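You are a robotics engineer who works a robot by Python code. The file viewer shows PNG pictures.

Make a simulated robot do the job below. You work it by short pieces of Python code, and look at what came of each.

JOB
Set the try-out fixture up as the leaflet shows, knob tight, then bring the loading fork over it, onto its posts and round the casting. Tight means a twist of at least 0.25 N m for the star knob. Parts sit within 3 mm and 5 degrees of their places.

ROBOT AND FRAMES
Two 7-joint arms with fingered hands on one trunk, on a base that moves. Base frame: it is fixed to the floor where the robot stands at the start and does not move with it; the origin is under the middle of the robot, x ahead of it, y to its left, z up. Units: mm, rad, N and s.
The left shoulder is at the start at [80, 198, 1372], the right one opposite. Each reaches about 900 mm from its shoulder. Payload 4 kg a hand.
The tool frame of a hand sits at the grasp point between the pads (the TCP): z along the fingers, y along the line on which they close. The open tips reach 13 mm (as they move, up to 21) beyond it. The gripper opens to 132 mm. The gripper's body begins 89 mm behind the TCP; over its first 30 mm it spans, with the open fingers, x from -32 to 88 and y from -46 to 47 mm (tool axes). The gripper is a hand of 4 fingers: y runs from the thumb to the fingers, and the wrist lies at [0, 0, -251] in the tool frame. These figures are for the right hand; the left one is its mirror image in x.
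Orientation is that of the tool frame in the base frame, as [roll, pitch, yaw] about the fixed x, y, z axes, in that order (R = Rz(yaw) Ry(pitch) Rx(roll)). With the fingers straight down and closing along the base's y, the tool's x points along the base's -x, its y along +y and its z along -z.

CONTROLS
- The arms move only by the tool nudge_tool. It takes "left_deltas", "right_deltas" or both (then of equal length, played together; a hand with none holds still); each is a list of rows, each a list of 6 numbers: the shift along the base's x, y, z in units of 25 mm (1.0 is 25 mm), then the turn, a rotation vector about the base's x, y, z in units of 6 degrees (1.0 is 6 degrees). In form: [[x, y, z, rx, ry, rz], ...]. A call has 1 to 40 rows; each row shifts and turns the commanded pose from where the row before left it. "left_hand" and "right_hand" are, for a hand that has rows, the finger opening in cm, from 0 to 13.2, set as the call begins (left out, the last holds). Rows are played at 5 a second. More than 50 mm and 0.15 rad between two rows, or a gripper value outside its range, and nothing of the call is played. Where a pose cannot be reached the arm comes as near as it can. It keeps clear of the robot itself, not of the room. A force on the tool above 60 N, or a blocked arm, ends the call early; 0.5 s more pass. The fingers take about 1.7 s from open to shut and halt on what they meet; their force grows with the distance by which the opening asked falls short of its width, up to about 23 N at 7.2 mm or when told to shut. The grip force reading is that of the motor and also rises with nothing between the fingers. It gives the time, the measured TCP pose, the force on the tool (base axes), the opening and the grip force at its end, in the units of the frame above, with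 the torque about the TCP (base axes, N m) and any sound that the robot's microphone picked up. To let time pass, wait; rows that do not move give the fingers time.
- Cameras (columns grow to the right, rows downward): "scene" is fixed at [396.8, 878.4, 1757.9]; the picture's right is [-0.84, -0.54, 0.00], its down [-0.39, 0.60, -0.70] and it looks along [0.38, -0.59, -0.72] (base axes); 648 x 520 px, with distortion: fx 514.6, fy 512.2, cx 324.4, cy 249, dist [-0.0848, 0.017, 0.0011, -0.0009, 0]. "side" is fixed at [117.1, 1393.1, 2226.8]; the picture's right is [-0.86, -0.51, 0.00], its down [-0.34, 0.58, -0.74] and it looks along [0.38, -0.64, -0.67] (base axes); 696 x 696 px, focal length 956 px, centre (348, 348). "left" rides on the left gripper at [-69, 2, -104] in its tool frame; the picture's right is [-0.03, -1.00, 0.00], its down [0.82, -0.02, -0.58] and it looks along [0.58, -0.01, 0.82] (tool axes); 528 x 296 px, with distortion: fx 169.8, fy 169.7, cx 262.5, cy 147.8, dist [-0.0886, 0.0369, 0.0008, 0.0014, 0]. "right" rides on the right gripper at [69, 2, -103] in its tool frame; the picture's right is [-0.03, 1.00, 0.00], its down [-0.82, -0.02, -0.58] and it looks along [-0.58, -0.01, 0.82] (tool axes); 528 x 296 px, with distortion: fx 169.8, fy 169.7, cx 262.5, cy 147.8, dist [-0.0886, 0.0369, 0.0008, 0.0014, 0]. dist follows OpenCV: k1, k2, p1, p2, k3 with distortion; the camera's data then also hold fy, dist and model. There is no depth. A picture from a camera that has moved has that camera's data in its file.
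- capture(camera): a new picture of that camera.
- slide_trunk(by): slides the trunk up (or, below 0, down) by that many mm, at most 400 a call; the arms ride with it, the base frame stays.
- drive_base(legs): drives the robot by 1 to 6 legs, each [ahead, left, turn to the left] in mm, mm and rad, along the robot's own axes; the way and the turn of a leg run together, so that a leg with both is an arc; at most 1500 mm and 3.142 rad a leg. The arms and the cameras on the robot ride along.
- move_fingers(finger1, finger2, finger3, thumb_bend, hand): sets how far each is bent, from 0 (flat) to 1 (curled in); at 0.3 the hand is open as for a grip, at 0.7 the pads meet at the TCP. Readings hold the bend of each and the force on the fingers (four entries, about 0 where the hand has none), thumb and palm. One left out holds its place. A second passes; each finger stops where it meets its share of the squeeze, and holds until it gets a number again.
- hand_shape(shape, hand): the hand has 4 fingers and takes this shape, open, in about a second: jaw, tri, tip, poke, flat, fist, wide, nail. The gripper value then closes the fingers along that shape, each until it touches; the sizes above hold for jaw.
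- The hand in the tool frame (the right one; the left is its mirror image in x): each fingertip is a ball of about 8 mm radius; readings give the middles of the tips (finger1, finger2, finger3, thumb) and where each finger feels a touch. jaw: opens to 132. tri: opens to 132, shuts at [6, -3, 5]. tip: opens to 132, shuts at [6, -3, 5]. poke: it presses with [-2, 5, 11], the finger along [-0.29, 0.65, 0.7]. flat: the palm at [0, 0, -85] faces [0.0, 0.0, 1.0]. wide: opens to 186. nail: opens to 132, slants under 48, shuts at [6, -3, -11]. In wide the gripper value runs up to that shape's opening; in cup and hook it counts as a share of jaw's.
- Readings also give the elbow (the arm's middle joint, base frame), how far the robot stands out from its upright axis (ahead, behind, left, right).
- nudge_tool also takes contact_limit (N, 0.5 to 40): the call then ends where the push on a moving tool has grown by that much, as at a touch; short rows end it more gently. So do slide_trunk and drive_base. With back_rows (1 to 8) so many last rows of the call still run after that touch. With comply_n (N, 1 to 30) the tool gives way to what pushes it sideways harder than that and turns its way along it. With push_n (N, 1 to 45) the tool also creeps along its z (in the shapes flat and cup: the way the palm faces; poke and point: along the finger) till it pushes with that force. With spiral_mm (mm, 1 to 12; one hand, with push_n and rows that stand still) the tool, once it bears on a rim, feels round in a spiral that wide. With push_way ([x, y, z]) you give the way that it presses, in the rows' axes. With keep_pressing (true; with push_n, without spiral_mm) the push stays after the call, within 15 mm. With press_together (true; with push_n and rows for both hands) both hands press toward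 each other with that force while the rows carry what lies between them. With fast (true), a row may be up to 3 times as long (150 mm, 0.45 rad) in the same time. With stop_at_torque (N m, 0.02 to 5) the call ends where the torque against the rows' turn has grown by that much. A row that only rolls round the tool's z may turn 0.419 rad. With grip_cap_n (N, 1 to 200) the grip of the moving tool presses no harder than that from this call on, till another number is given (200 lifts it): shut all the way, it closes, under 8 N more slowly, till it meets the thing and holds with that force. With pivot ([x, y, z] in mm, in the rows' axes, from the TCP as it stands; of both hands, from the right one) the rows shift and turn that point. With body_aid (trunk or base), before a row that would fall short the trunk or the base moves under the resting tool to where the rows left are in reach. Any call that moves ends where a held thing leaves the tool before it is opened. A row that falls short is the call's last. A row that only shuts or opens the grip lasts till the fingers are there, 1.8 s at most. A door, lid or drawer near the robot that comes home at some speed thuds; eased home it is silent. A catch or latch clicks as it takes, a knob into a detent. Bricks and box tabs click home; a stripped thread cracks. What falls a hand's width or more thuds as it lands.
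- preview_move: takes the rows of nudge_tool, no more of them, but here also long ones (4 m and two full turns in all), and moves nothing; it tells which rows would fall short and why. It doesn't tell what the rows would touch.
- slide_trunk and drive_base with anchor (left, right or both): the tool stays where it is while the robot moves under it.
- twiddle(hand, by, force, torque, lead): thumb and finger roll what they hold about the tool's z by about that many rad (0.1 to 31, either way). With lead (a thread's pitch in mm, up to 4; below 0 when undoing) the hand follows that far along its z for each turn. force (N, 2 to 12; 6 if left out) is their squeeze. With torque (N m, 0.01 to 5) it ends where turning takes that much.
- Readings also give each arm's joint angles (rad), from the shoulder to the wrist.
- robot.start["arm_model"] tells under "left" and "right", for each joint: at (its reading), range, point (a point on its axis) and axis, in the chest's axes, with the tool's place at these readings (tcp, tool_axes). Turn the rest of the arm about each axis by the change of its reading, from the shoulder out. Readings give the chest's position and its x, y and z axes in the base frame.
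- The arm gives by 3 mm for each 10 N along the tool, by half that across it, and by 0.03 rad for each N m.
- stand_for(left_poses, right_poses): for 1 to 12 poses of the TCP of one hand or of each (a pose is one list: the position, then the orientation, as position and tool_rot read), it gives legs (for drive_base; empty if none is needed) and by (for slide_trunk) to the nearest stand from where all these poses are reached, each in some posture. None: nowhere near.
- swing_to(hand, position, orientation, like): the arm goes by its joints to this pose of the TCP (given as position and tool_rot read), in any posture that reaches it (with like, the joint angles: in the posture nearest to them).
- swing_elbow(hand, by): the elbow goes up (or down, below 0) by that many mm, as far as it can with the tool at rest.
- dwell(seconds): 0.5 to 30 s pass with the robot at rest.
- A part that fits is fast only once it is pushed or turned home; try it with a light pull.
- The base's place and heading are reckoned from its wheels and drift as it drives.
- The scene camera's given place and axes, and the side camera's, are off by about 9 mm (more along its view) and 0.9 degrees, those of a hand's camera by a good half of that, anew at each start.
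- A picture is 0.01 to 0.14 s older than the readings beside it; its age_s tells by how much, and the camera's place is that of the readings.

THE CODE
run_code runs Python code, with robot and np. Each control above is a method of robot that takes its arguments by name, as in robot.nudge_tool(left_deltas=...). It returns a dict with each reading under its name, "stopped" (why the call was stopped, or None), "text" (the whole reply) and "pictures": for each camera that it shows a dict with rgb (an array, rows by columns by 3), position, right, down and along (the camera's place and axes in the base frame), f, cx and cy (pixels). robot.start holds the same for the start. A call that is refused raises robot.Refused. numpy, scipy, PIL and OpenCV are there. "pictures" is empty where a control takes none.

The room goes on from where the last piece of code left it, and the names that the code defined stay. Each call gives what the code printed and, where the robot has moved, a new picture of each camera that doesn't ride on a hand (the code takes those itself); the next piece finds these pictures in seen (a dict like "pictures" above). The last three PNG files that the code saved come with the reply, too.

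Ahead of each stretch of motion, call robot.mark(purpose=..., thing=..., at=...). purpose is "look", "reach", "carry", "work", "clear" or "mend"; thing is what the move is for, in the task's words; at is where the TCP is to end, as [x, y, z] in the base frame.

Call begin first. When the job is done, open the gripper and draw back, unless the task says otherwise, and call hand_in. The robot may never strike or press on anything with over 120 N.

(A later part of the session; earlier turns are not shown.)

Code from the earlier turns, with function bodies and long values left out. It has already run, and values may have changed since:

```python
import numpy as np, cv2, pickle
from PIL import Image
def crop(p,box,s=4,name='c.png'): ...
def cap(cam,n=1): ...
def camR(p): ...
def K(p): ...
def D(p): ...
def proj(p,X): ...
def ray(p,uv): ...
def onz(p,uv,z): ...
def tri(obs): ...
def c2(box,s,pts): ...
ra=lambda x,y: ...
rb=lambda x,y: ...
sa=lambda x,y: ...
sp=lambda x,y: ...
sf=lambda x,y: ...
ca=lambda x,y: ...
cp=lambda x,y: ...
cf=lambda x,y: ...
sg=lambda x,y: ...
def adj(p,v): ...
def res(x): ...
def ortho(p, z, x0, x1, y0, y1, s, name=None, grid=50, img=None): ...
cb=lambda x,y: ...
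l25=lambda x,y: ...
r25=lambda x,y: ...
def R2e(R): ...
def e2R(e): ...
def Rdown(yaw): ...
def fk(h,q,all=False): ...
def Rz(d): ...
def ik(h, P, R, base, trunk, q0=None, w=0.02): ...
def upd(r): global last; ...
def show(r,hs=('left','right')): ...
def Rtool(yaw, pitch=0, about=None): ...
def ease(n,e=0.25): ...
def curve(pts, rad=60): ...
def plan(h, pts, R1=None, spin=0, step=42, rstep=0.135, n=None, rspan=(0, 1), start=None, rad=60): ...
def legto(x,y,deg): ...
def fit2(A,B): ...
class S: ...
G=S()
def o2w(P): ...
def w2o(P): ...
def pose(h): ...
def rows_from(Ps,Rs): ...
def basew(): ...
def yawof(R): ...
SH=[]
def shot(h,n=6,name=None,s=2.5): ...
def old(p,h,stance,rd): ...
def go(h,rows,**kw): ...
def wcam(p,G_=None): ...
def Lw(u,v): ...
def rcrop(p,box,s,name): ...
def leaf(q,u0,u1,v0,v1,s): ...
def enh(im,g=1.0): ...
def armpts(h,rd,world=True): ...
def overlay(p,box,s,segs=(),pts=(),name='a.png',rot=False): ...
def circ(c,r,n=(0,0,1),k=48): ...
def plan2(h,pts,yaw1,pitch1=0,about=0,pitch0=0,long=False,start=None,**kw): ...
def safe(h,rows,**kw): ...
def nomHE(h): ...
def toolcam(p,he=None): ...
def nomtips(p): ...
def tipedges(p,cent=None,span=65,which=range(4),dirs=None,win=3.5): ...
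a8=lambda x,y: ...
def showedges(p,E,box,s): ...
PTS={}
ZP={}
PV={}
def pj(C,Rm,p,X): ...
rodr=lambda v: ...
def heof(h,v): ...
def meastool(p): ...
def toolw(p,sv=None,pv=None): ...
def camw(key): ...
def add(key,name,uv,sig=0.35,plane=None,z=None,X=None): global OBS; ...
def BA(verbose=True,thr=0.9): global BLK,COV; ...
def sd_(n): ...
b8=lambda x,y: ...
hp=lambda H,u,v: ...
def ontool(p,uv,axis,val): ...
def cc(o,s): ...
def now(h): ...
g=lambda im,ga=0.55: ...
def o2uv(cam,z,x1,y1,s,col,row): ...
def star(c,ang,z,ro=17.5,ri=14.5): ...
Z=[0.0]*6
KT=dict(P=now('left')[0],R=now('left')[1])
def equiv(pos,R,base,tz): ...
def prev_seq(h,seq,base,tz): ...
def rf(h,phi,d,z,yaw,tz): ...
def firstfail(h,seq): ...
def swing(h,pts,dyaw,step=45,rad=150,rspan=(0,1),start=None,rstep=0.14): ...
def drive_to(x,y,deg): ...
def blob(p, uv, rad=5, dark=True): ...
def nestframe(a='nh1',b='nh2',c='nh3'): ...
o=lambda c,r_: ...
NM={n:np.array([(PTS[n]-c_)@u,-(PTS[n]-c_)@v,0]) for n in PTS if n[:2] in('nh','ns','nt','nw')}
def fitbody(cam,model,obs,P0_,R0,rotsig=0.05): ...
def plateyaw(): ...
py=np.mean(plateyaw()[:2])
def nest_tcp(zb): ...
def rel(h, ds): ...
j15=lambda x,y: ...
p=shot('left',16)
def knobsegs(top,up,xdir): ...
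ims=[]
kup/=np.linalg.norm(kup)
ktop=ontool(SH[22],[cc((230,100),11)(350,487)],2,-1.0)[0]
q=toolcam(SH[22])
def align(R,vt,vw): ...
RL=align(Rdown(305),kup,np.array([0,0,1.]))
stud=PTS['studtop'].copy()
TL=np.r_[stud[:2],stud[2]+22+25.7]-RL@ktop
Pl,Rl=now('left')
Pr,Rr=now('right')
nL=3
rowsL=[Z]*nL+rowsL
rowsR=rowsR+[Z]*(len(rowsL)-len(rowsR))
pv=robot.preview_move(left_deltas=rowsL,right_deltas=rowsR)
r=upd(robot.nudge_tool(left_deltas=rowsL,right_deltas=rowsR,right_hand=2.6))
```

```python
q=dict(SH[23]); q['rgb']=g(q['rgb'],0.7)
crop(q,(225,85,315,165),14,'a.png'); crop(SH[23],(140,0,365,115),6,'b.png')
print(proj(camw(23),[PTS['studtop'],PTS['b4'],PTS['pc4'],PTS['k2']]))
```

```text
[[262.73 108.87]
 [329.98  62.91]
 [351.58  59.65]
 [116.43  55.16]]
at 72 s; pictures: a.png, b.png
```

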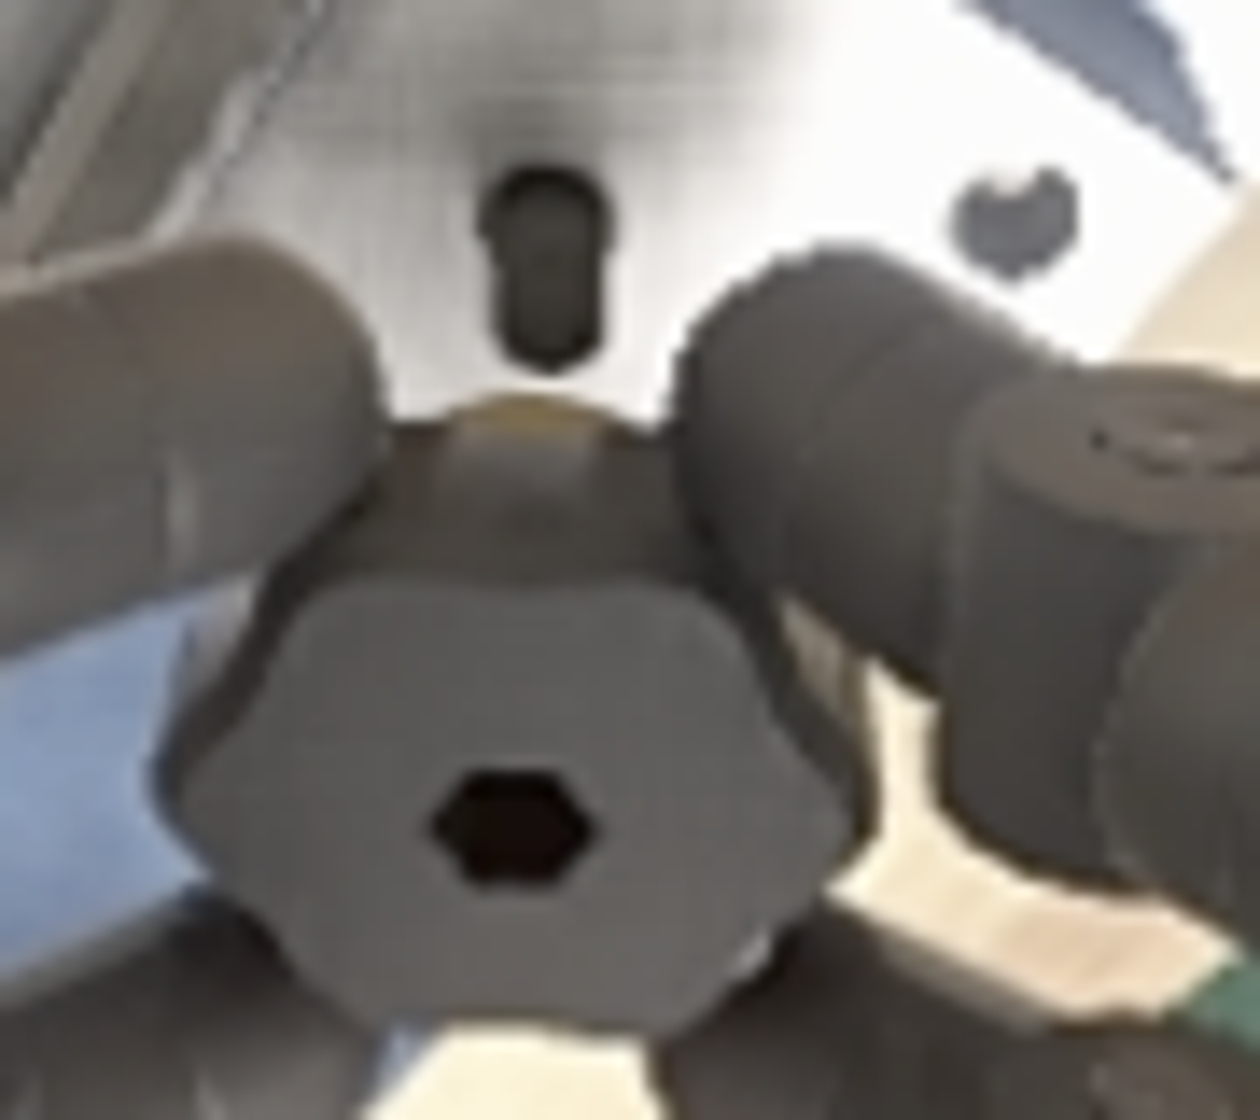

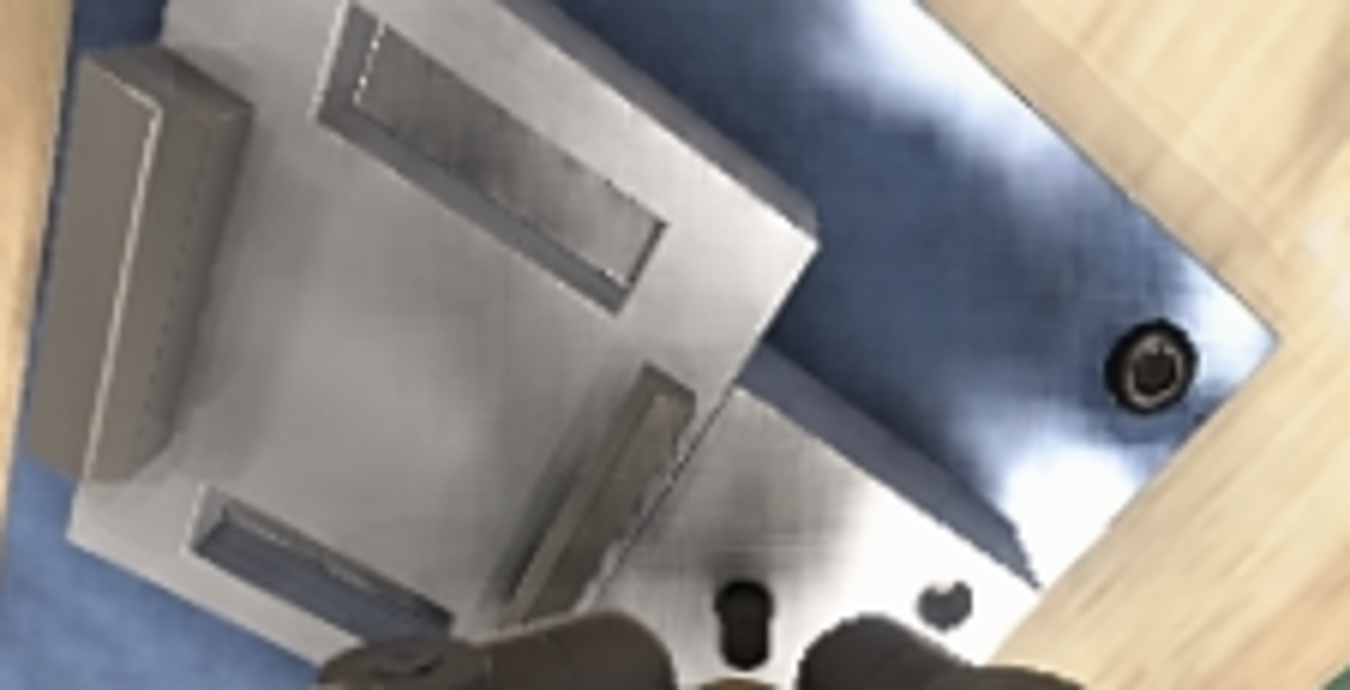

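```python
a=cc((225,85),14); b=cc((140,0),6)
add(23,'studtop',a(549,326),0.3); add(23,'b4',b(1151,366),0.3); add(23,'pc4',b(1280,341),0.4); add(23,'k2',blob(SH[23],l25(293,135),8),0.8)
crop(SH[21],(200,0,330,170),7,'b.png')
NW=np.r_[PTS['studtop'][:2],ZP['p']+27.7]
for n,uv in {'nh2':a(1013,220),'nh3':a(546,226),'nw1':b(820,245),'nw3':b(68,538),'nsA4':b(316,120),'nsA3':b(615,315),'nsA2':b(668,222),'nsB4':b(188,550)}.items():
    add(23,'P'+n,uv,0.35,'pn',NW[2],X=NW+Rz(py)@NM[n])
for n,uv in {'nh2':l25(551,35),'nh1':l25(749,30),'nw1':l25(458,277),'nw2':l25(857,271),'nw3':l25(803,488),'nw4':l25(517,491)}.items():
    add(20,'P'+n,uv,0.5,'pn',NW[2],X=NW+Rz(py)@NM[n])
BA(); stud=PTS['studtop'].copy()
print({n:(Rz(py).T@(PTS[n]-np.r_[stud[:2],ZP['pn']])).round(1).tolist() for n in PTS if n.startswith('Pn')})
P,R=toolw(SH[23]); print('PV',PV[23]); ktop=ontool(SH[23],[a(514,827)],2,-1.0)[0]
print('knob top',P+R@ktop,'bottom',P+R@(ktop-25.7*kup),'axis',R@kup,'stud',stud)
q=dict(camw(23)); q['rgb']=g(q['rgb'],0.7)
overlay(q,(225,85,315,165),14,knobsegs(P+R@ktop,R@kup,R[:,1])+[circ(stud-[0,0,1],3.9),circ(np.r_[stud[:2],ZP['pn']],4.7)],[],'a.png');
```

```text
it 5 cost 252.2 nobs 292 tip r,dz [ 8.35 -0.11]
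left [ 6.13 -2.14  5.67] [-0.66 -0.3   0.18] sd [0.32 0.23 0.48] [0.07 0.1  0.06]
right [-4.73 -0.41  3.16] [ 0.49  0.14 -0.32] sd [0.36 0.28 0.51] [0.06 0.07 0.08]
stance [33.03  0.84 -1.42] planes {'t': 840.1, 'n': 867.7, 'p': 859.9, 'b': 861.5, 'L': 1104.6, 'f': 912.2, 'r': 868.9, 'o': 972.3, 'red': 863.5, 'knz': 865.8, 'pn': 888.0}
outliers [(2, 'pc4', [-1.1, 0.2]), (7, 'r1d', [-1.1, -0.5]), (8, 'kn2', [1.0, -1.2]), (12, 's16', [-1.0, 0.3]), (14, 'L3', [-1.1, -1.4]), (15, 's17', [1.0, -0.3]), (16, 's17', [-1.7, 0.2]), (21, 's16', [1.7, 0.7])]
{'Pnh2': [-25.3, -17.6, 0.0], 'Pnh3': [0.3, 0.5, 0.0], 'Pnw1': [20.4, -46.9, -0.0], 'Pnw3': [95.4, 48.2, -0.0], 'PnsA4': [78.3, -25.5, 0.0], 'PnsA3': [37.7, -25.7, 0.0], 'PnsA2': [37.4, -38.8, -0.0], 'PnsB4': [78.3, 39.7, -0.0], 'Pnh1': [-25.4, 18.0, -0.0], 'Pnw2': [20.3, 47.7, -0.0], 'Pnw4': [96.5, -47.7, 0.0]}
PV [-0.22  1.43  0.14  0.    0.   -0.  ]
knob top [711.42  53.07 948.02] bottom [711.29  53.05 922.32] axis [0.01 0.   1.  ] stud [710.81  52.68 900.98]
at 72 s; pictures: b.png, a.png
```

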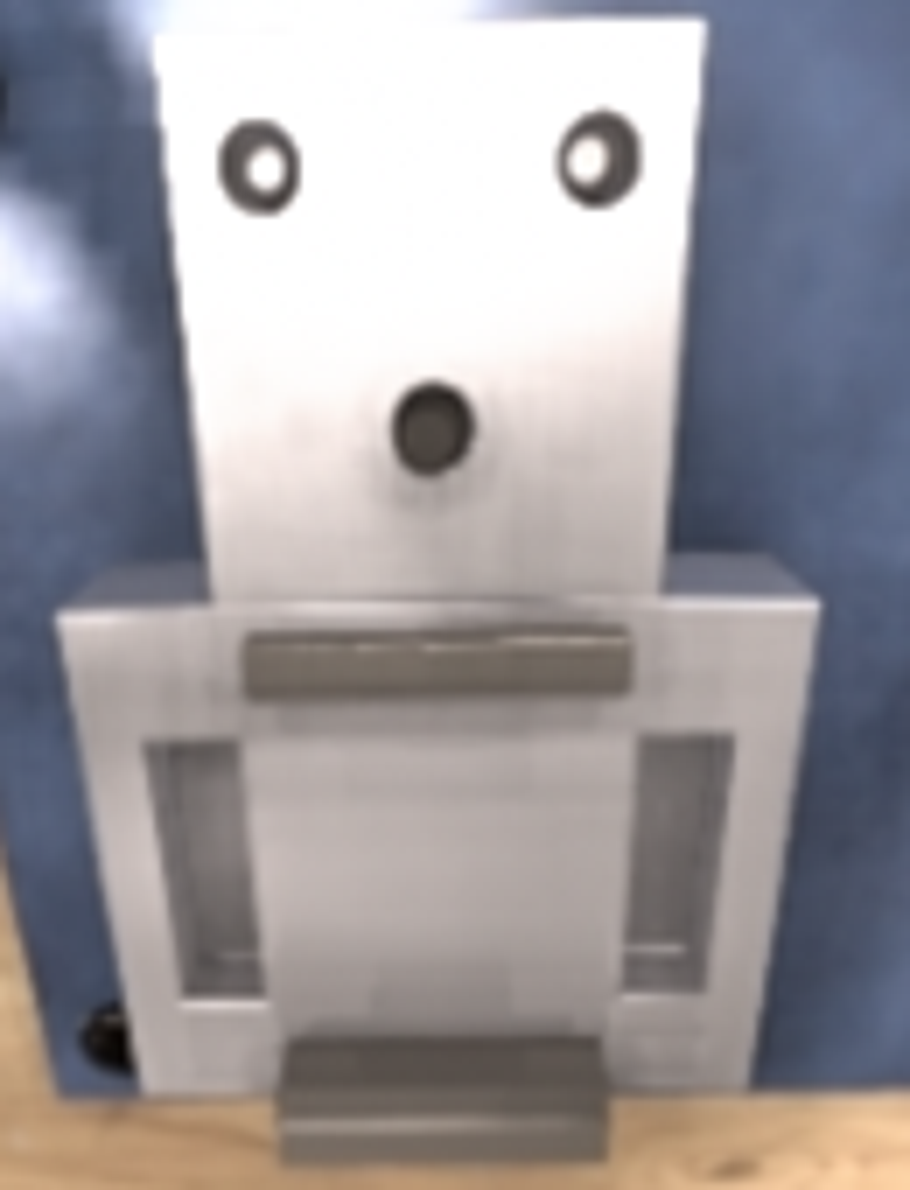

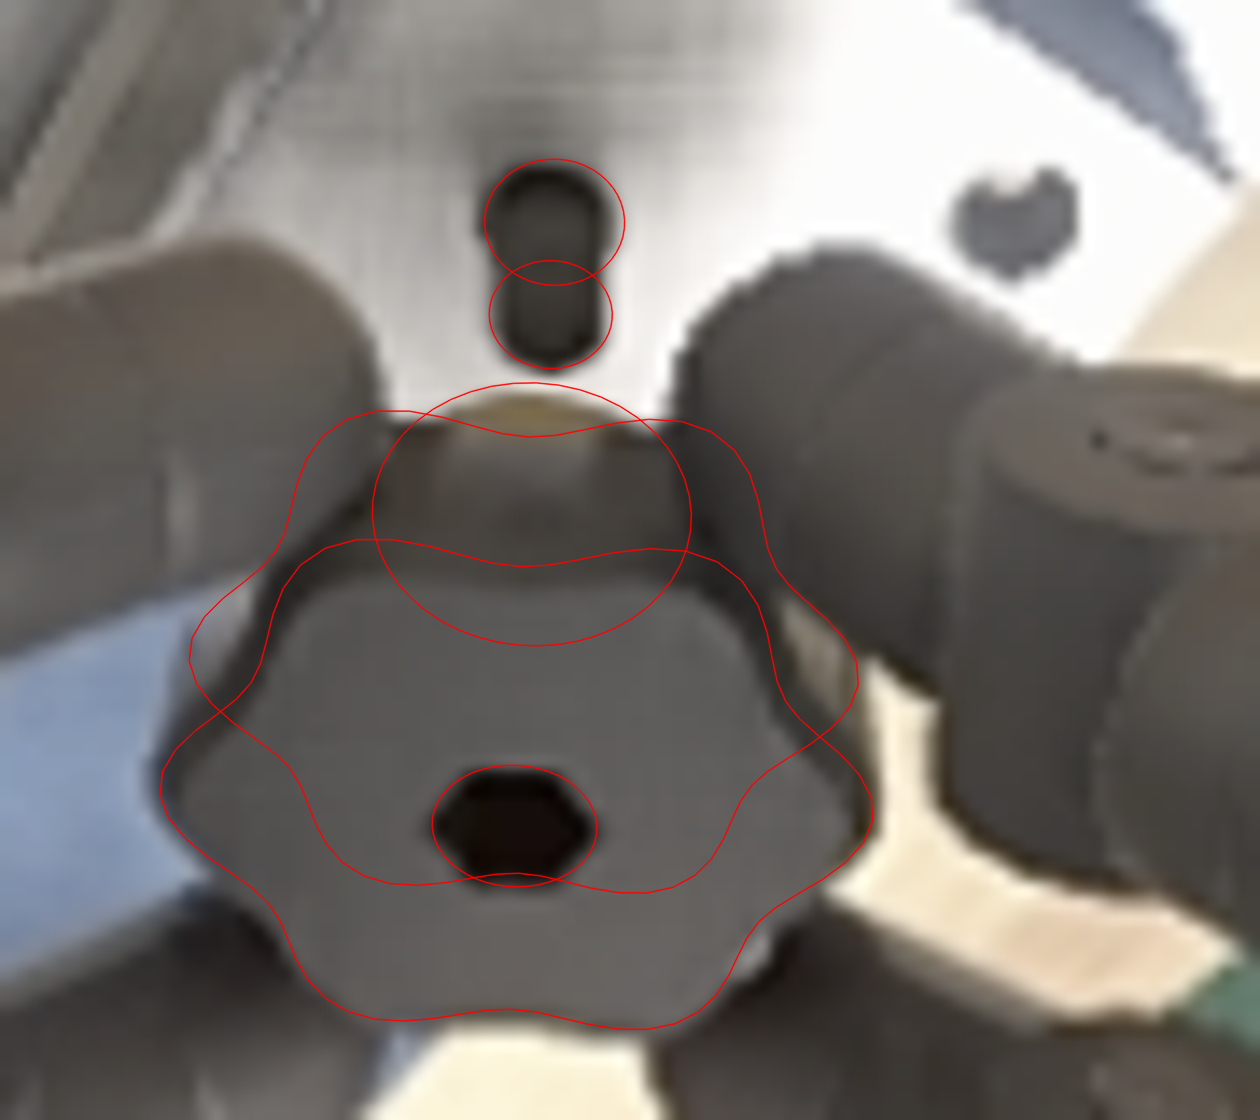

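```python
rows=rel('left',[[-0.3,-0.7,-3],[0,0,-5],[0,0,-5],[0,0,-4]]+[[0,0,-1.5]]*13)
r=go('left',rows,contact_limit=3); print(r['left_finger forces'])
pl=shot('left',12); q=dict(pl); q['rgb']=g(q['rgb'],0.7); crop(q,(225,85,315,165),14,'a.png'); crop(pl,(120,0,400,140),4.5,'b.png')
```

```text
stopped: stopped in row 10 (left hand): the force on the tool changed by as much as was asked; the commanded pose now lies on the row's line, as far along as the tool got | clock 74.9
left pos [675.6  66.7 924.4] rot [179.28  -8.94 126.45] F [0.2, -1.1, 0.3] T [-0.06, -0.04, 0.01] w 14.7 g 6.6
   q [-0.998, 0.581, 0.024, 1.117, 2.192, 2.248, 2.878] elbow [388.5, 13.7, 1164.9]
base [303.3, -167.5, 1.061] chest [307.0, -165.1, 1421.0]
TEXT: left joints allow a turn about the tool's z of: [6.109, 0.0] | stopped in row 10 (left hand): the force on the tool changed by as much as was asked; the commanded pose now lies on the row's line, as far along as the tool got
world [710.08  50.76 924.4 ] yaw -54.97 z-axis [-0.0789, 0.1344, -0.9878]
[6.9, 7.2, 6.1, 0.0, 8.0, 0.0]
shot 25
at 75 s; pictures: scene, side, a.png, b.png
```

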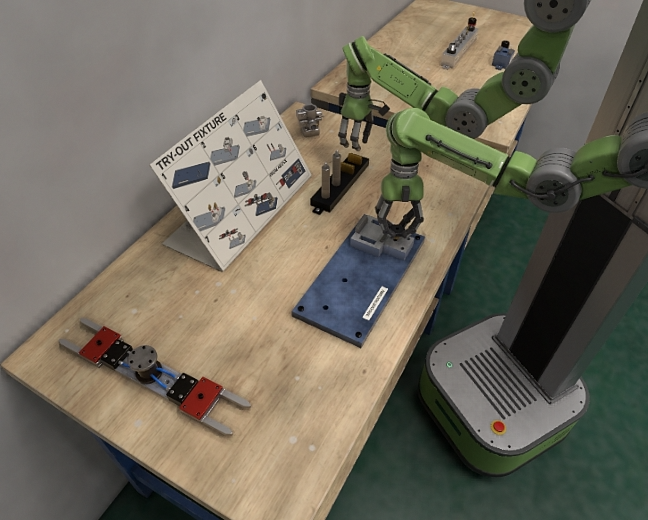

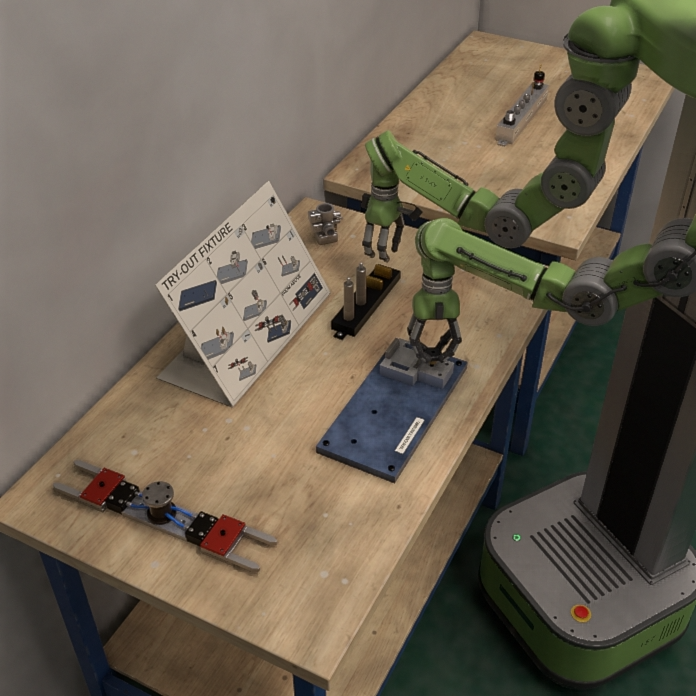

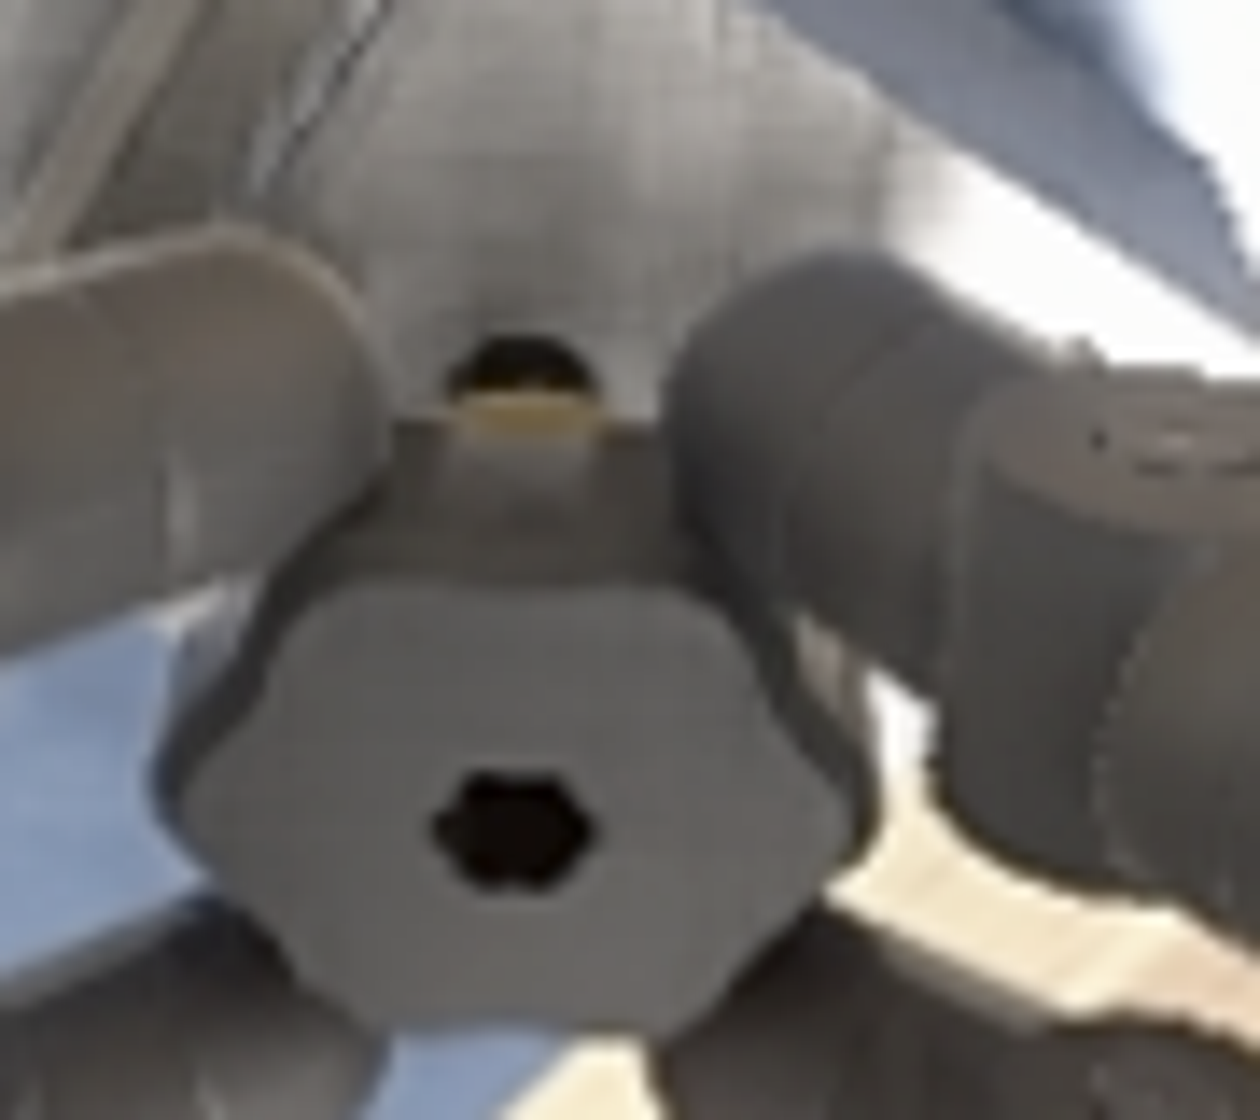

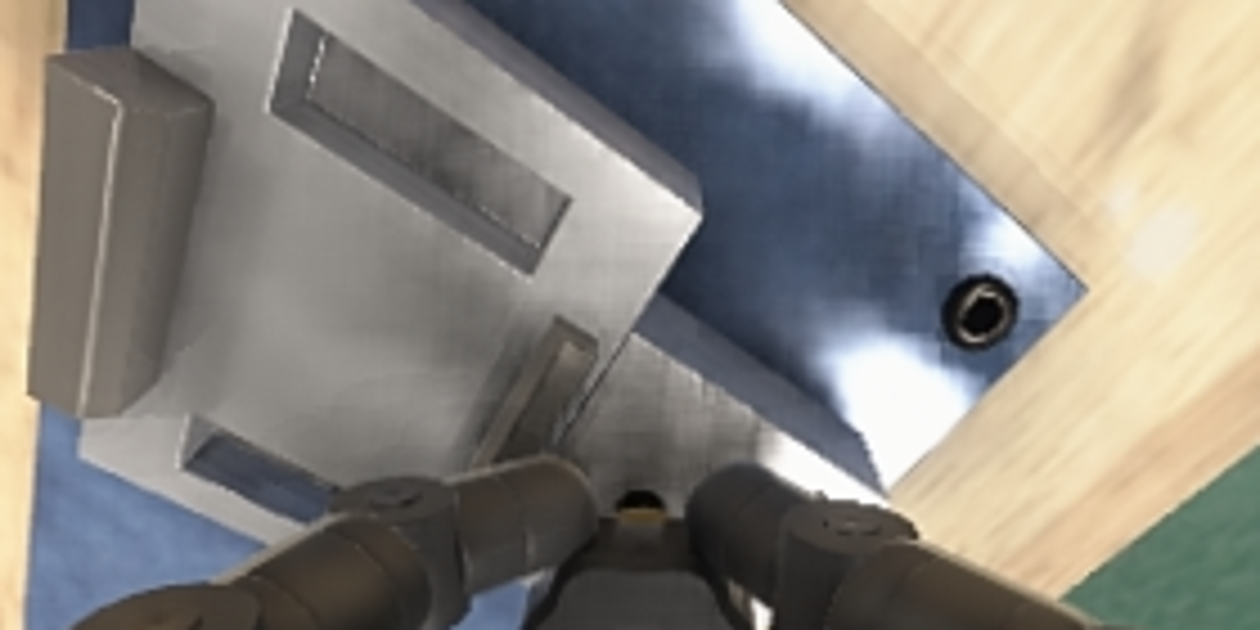

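```python
a=cc((225,85),14); b=cc((120,0),4.5)
for n,uv in {'b4':b(980,312),'pc4':b(1088,291),'Pnw1':b(703,213),'Pnw3':b(78,458),'PnsA4':b(270,111),'PnsA3':b(533,274),'PnsA2':b(572,201),'PnsB4':b(180,467),'PnsA1':b(294,9)}.items(): add(25,n,uv,0.4,'pn' if n[0]=='P' else None,888)
BA(False); stud=PTS['studtop'].copy(); P,R=toolw(SH[25]); print(PV[25])
ktop=ontool(SH[25],[a(514,830)],2,-1.0)[0]; print('knob top',P+R@ktop,'bottom',P+R@(ktop-25.7*kup),'axis',R@kup,'stud',stud,'nest hole',PTS['Pnh3'])
q=dict(camw(25)); q['rgb']=g(q['rgb'],0.7)
overlay(q,(225,85,315,165),14,knobsegs(P+R@ktop,R@kup,R[:,1])+[circ(stud-[0,0,1],3.9),circ(PTS['Pnh3'],4.7)],[],'a.png');
```

```text
[-0.25  1.72  0.35 -0.    0.   -0.  ]
knob top [710.83  52.42 926.26] bottom [710.69  52.36 900.56] axis [0.01 0.   1.  ] stud [710.67  52.57 900.75] nest hole [710.92  53.1  887.58]
at 75 s; pictures: a.png
```

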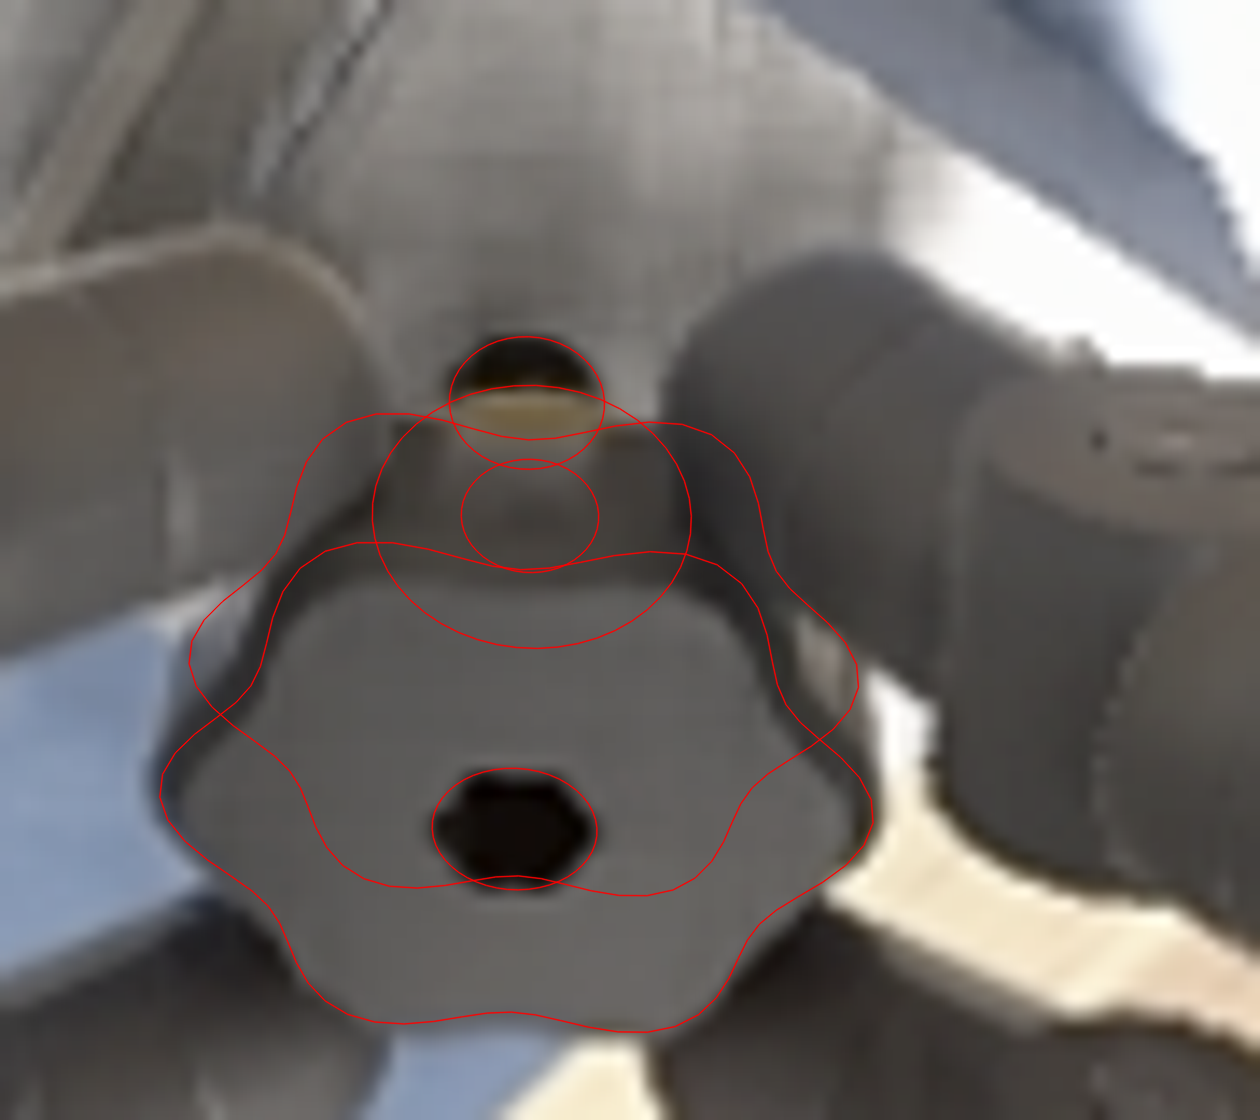

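```python
robot.mark(purpose='work',thing='star knob',at=list(map(float,w2o([stud[0],stud[1],912.5]))))
piv=Rz(G.th).T@(R@(ktop-20*kup)); print(piv)
def turnrows(tot,mx):
    n=int(np.ceil(abs(tot)/mx))+1; s=np.diff(ease(n,0.08))*tot
    while np.abs(s).max()>mx: n+=1; s=np.diff(ease(n,0.08))*tot
    return [[0.,0.,0.,0.,0.,float(v/np.radians(6))] for v in s]
rows=turnrows(-2.6,0.145); print(len(rows))
pv=robot.preview_move(left_deltas=turnrows(-5.3,0.145)); print(pv['text'])
r=go('left',rows,push_n=4,push_way=[0,0,-1],pivot=[float(v) for v in piv],stop_at_torque=0.3); print(r['left_finger forces'])
pl=shot('left',12); q=dict(pl); q['rgb']=g(q['rgb'],0.7); crop(q,(225,85,315,165),14,'a.png'); crop(pl,(0,0,528,200),2.6,'b.png')
```

```text
[  0.01   0.92 -18.87]
19
every row is in reach
left fingertips at the last pose, as now bent (base frame): [[691.0, 84.0, 918.0], [656.0, 82.0, 924.0], [657.0, 53.0, 923.0], [693.0, 56.0, 918.0]]
stopped: None | clock 79.2
left pos [675.3  69.6 916.5] rot [179.05  -8.94 -22.69] F [-2.2, -0.1, 4.0] T [0.05, 0.12, 0.02] w 14.7 g 7.7
   q [-0.876, 0.326, 0.211, 1.243, 2.562, 2.033, 0.321] elbow [337.0, 30.8, 1135.1]
base [303.3, -167.5, 1.061] chest [306.3, -166.0, 1421.6]
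TEXT: left joints allow a turn about the tool's z of: [3.316, -2.618]
world [709.67  53.85 916.5 ] yaw 155.88 z-axis [0.135, -0.0786, -0.9877]
[9.5, 9.3, 7.4, 0.0, 10.9, 0.0]
shot 26
at 79 s; pictures: scene, side, a.png, b.png
```

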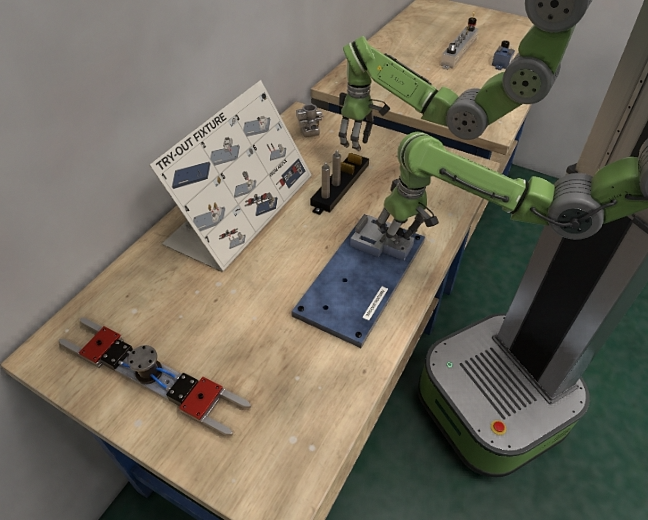

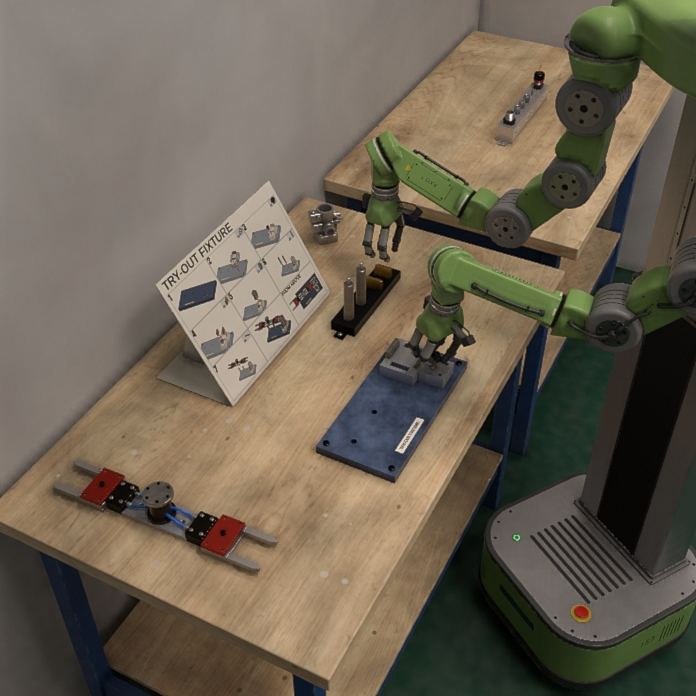

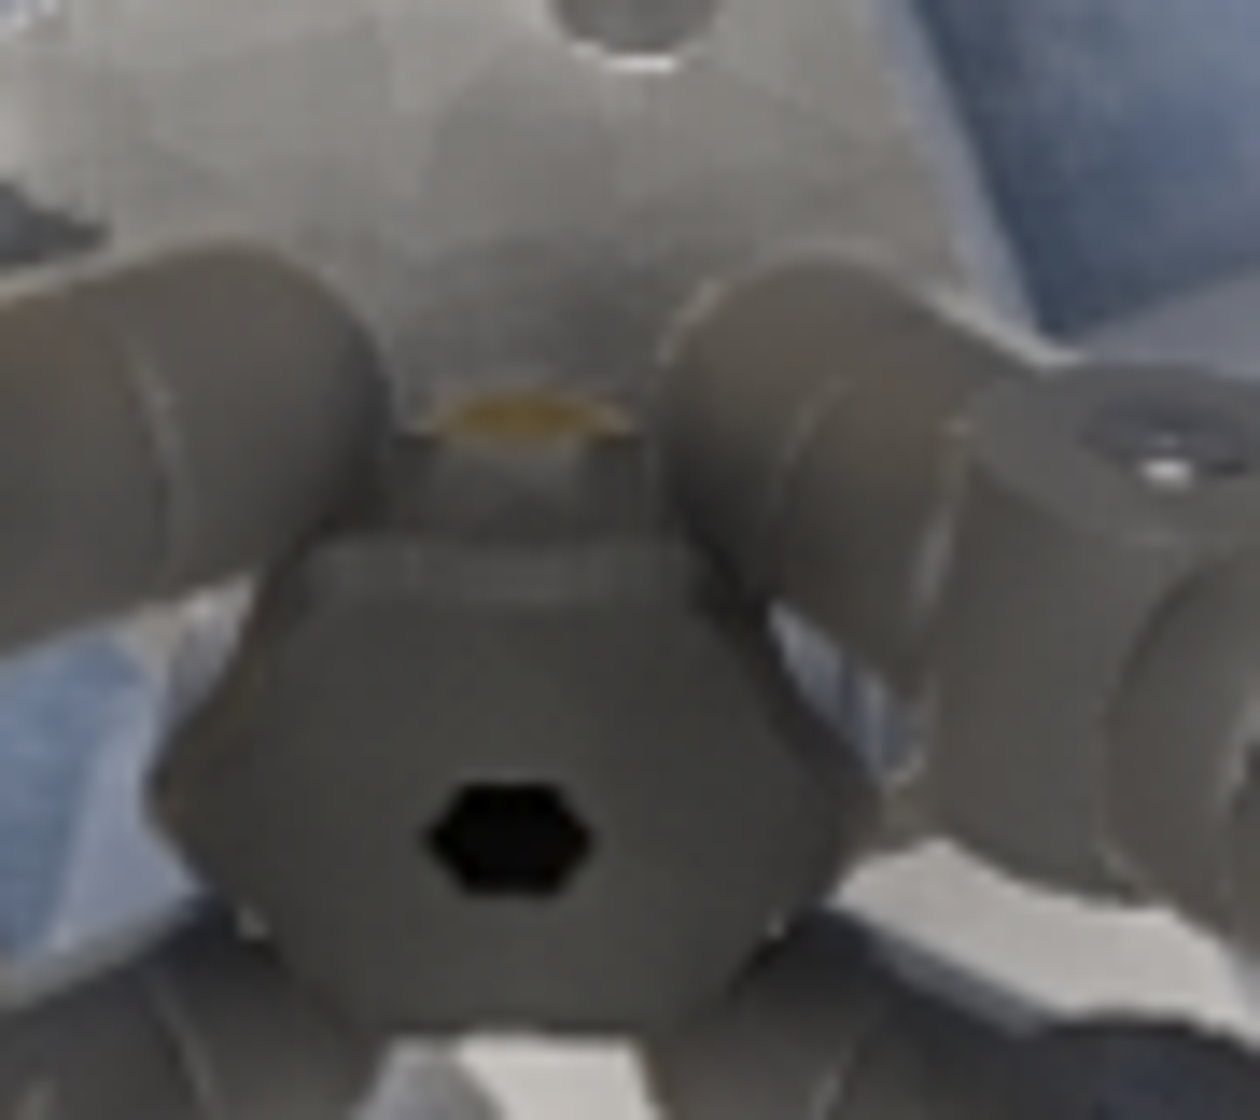

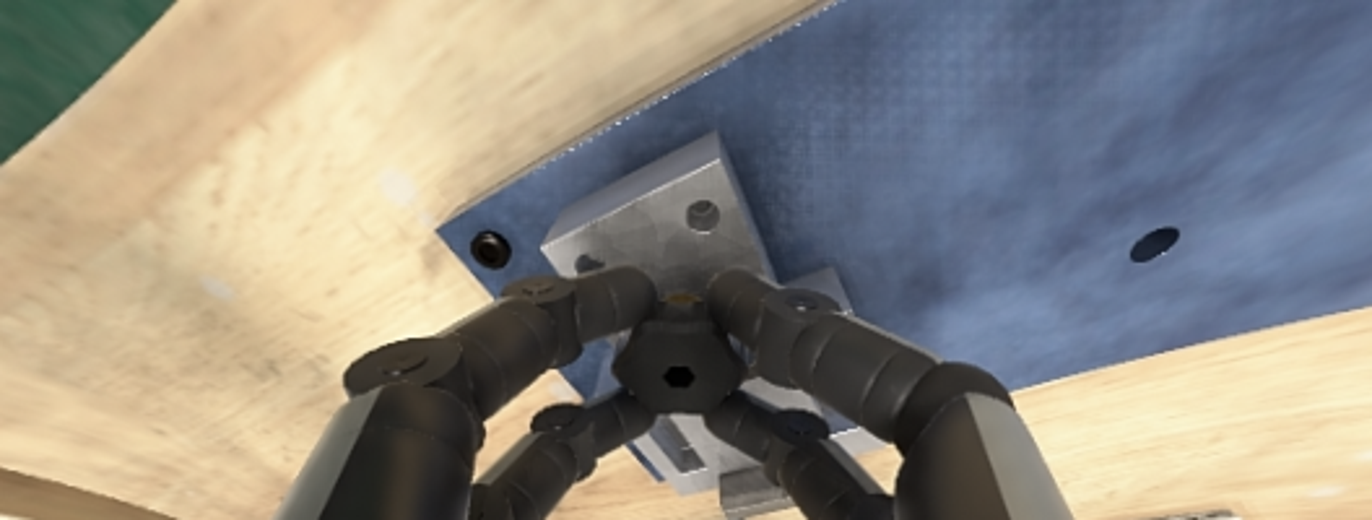

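```python
b=cc((0,0),2.6)
add(26,'b4',blob(SH[26],b(490,249),9),0.35); add(26,'hA',blob(SH[26],b(1155,245),11),0.3); add(26,'pc4',b(436,230),0.6); add(26,'Pnh1',b(703,215),0.5); add(26,'Pnt1',b(540,246),0.6,'pn'); add(26,'Pnt2',b(720,158),0.6,'pn')
BA(False); P,R=toolw(SH[26]); ktop=ontool(SH[26],[cc((225,85),14)(510,840)],2,-1.3)[0]; stud=PTS['studtop'].copy()
print(PV[26],'knob top',P+R@ktop,'bottom',P+R@(ktop-25.7*kup),'stud',stud)
piv=Rz(G.th).T@(np.r_[stud[:2],P[2]-15]-P); print(piv)
rows=turnrows(-2.85,0.145)
r=safe('left',rows,push_n=4,push_way=[0,0,-1],pivot=[float(v) for v in piv],stop_at_torque=0.3); print(r['left_finger forces'])
pl=shot('left',12); q=dict(pl); q['rgb']=g(q['rgb'],0.7); crop(q,(225,85,315,165),14,'a.png'); crop(pl,(0,0,528,200),2.6,'b.png')
```

```text
[-0.03  0.28  0.23 -0.    0.    0.  ] knob top [710.35  52.4  918.12] bottom [710.37  52.4  892.42] stud [710.92  52.25 900.7 ]
[  1.2  -1.3 -15. ]
21 rows
stopped: None | clock 84.1
left pos [677.5  68.4 915.1] rot [178.99  -9.17 174.01] F [-2.6, 0.7, 4.1] T [0.0, -0.05, 0.06] w 14.8 g 7.6
   q [-0.955, 0.55, 0.36, 0.653, 2.365, 2.115, -2.515] elbow [413.3, 27.2, 1203.1]
base [303.3, -167.5, 1.061] chest [306.7, -165.5, 1421.6]
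TEXT: left joints allow a turn about the tool's z of: [0.524, -5.585]
world [712.05  52.22 915.1 ] yaw -7.41 z-axis [-0.1557, 0.038, -0.9871]
[8.4, 9.9, 8.2, 0.0, 7.9, 0.0]
shot 27
at 84 s; pictures: scene, side, a.png, b.png
```

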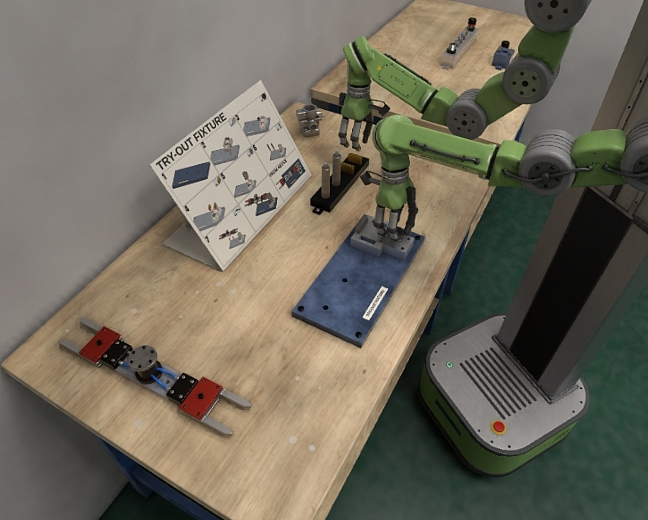

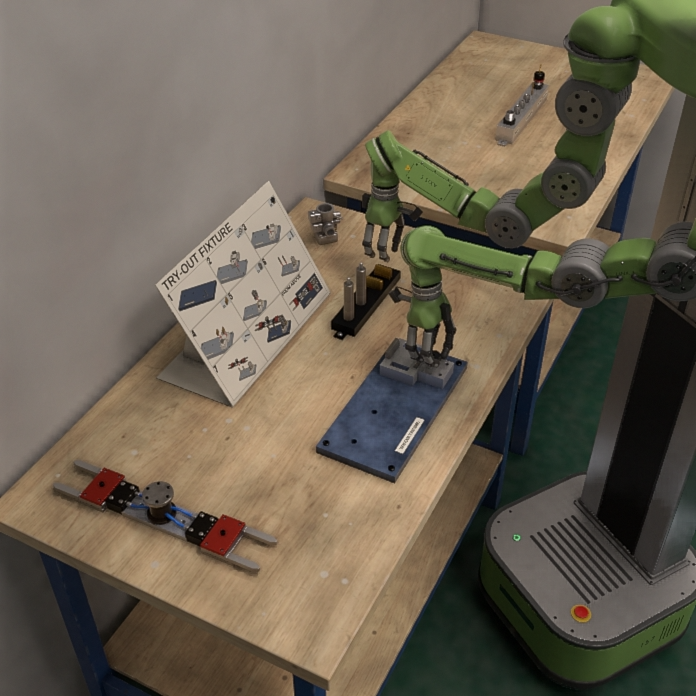

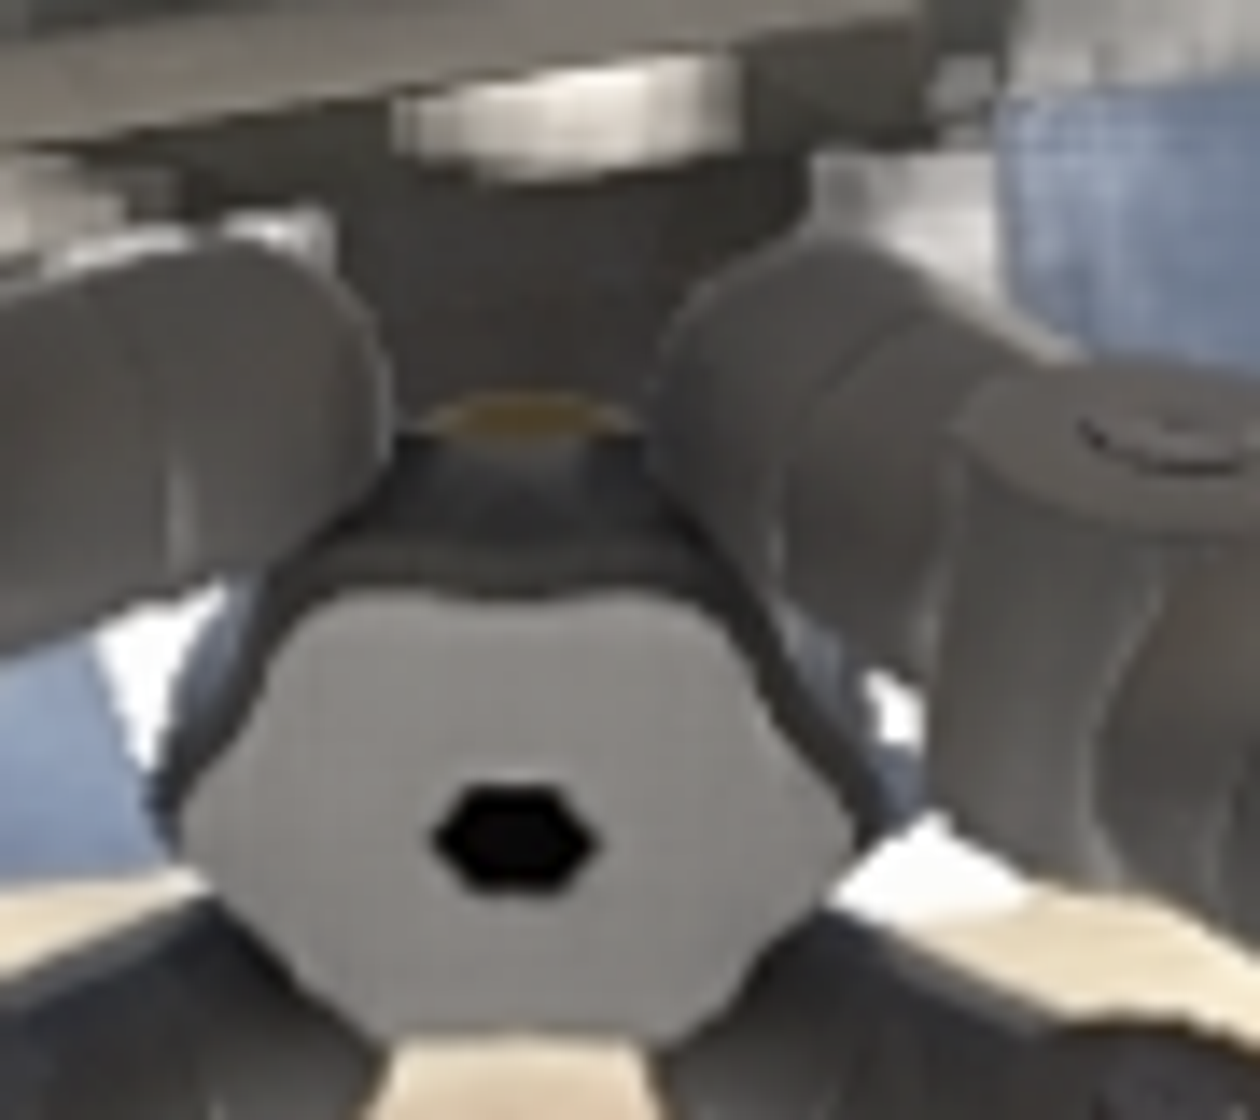

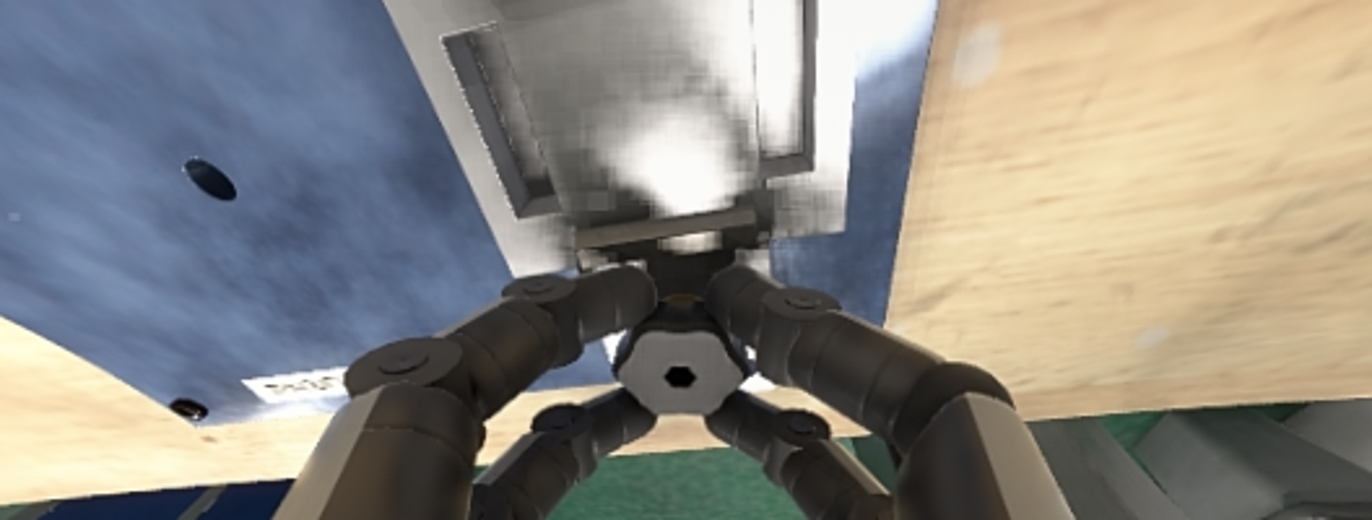

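```python
b=cc((0,0),2.6)
add(27,'hA',blob(SH[27],b(210,179),12),0.35); add(27,'PnsB4',b(443,37),0.6); add(27,'PnsB3',b(517,217),0.6,'pn'); add(27,'PnsA2',b(813,169),0.6); add(27,'b2',blob(SH[27],b(189,409),8),0.6); add(27,'lab3',b(266,402),0.8)
BA(False); P,R=toolw(SH[27]); ktop=ontool(SH[27],[cc((225,85),14)(515,840)],2,-1.3)[0]; stud=PTS['studtop'].copy(); kz=(P+R@ktop)[2]
print(PV[27],'knob top',P+R@ktop,'stud',stud,yawof(R))
y0=yawof(R); ctr=np.r_[(stud[:2]+(P+R@ktop)[:2])/2,kz-1.0]
rows=[Z]*2+plan('left',[ctr],R1=Rdown(y0),start=(P,R),n=2)+turnrows(np.radians(300),0.41)
print(len(rows),np.abs(rows).max(0))
r=safe('left',rows,left_hand=4.0)
pl=shot('left',12); q=dict(pl); q['rgb']=g(q['rgb'],0.7); crop(q,(225,85,315,165),14,'a.png'); crop(pl,(120,0,400,140),4.5,'b.png')
```

```text
[ 0.07  0.9   0.71  0.   -0.   -0.  ] knob top [711.37  52.26 917.32] stud [710.69  52.31 900.58] -7.531377789936629
18 [0.03 0.01 0.01 0.16 0.74 3.79]
18 rows
stopped: None | clock 90.6
left pos [675.4  67.7 915.4] rot [-179.68    0.11  114.08] F [-0.4, -0.3, 0.0] T [0.01, -0.01, 0.01] w 40.5 g 0.0
   q [-0.927, 0.494, 0.089, 1.152, 2.395, 2.159, 2.676] elbow [371.6, 29.6, 1153.1]
base [303.3, -167.5, 1.061] chest [306.8, -164.3, 1420.8]
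TEXT: left joints allow a turn about the tool's z of: [5.76, -0.349]
world [709.71  51.8  915.4 ] yaw -67.36 z-axis [-0.0044, -0.004, -1.0]
shot 28
at 91 s; pictures: scene, side, a.png, b.png
```

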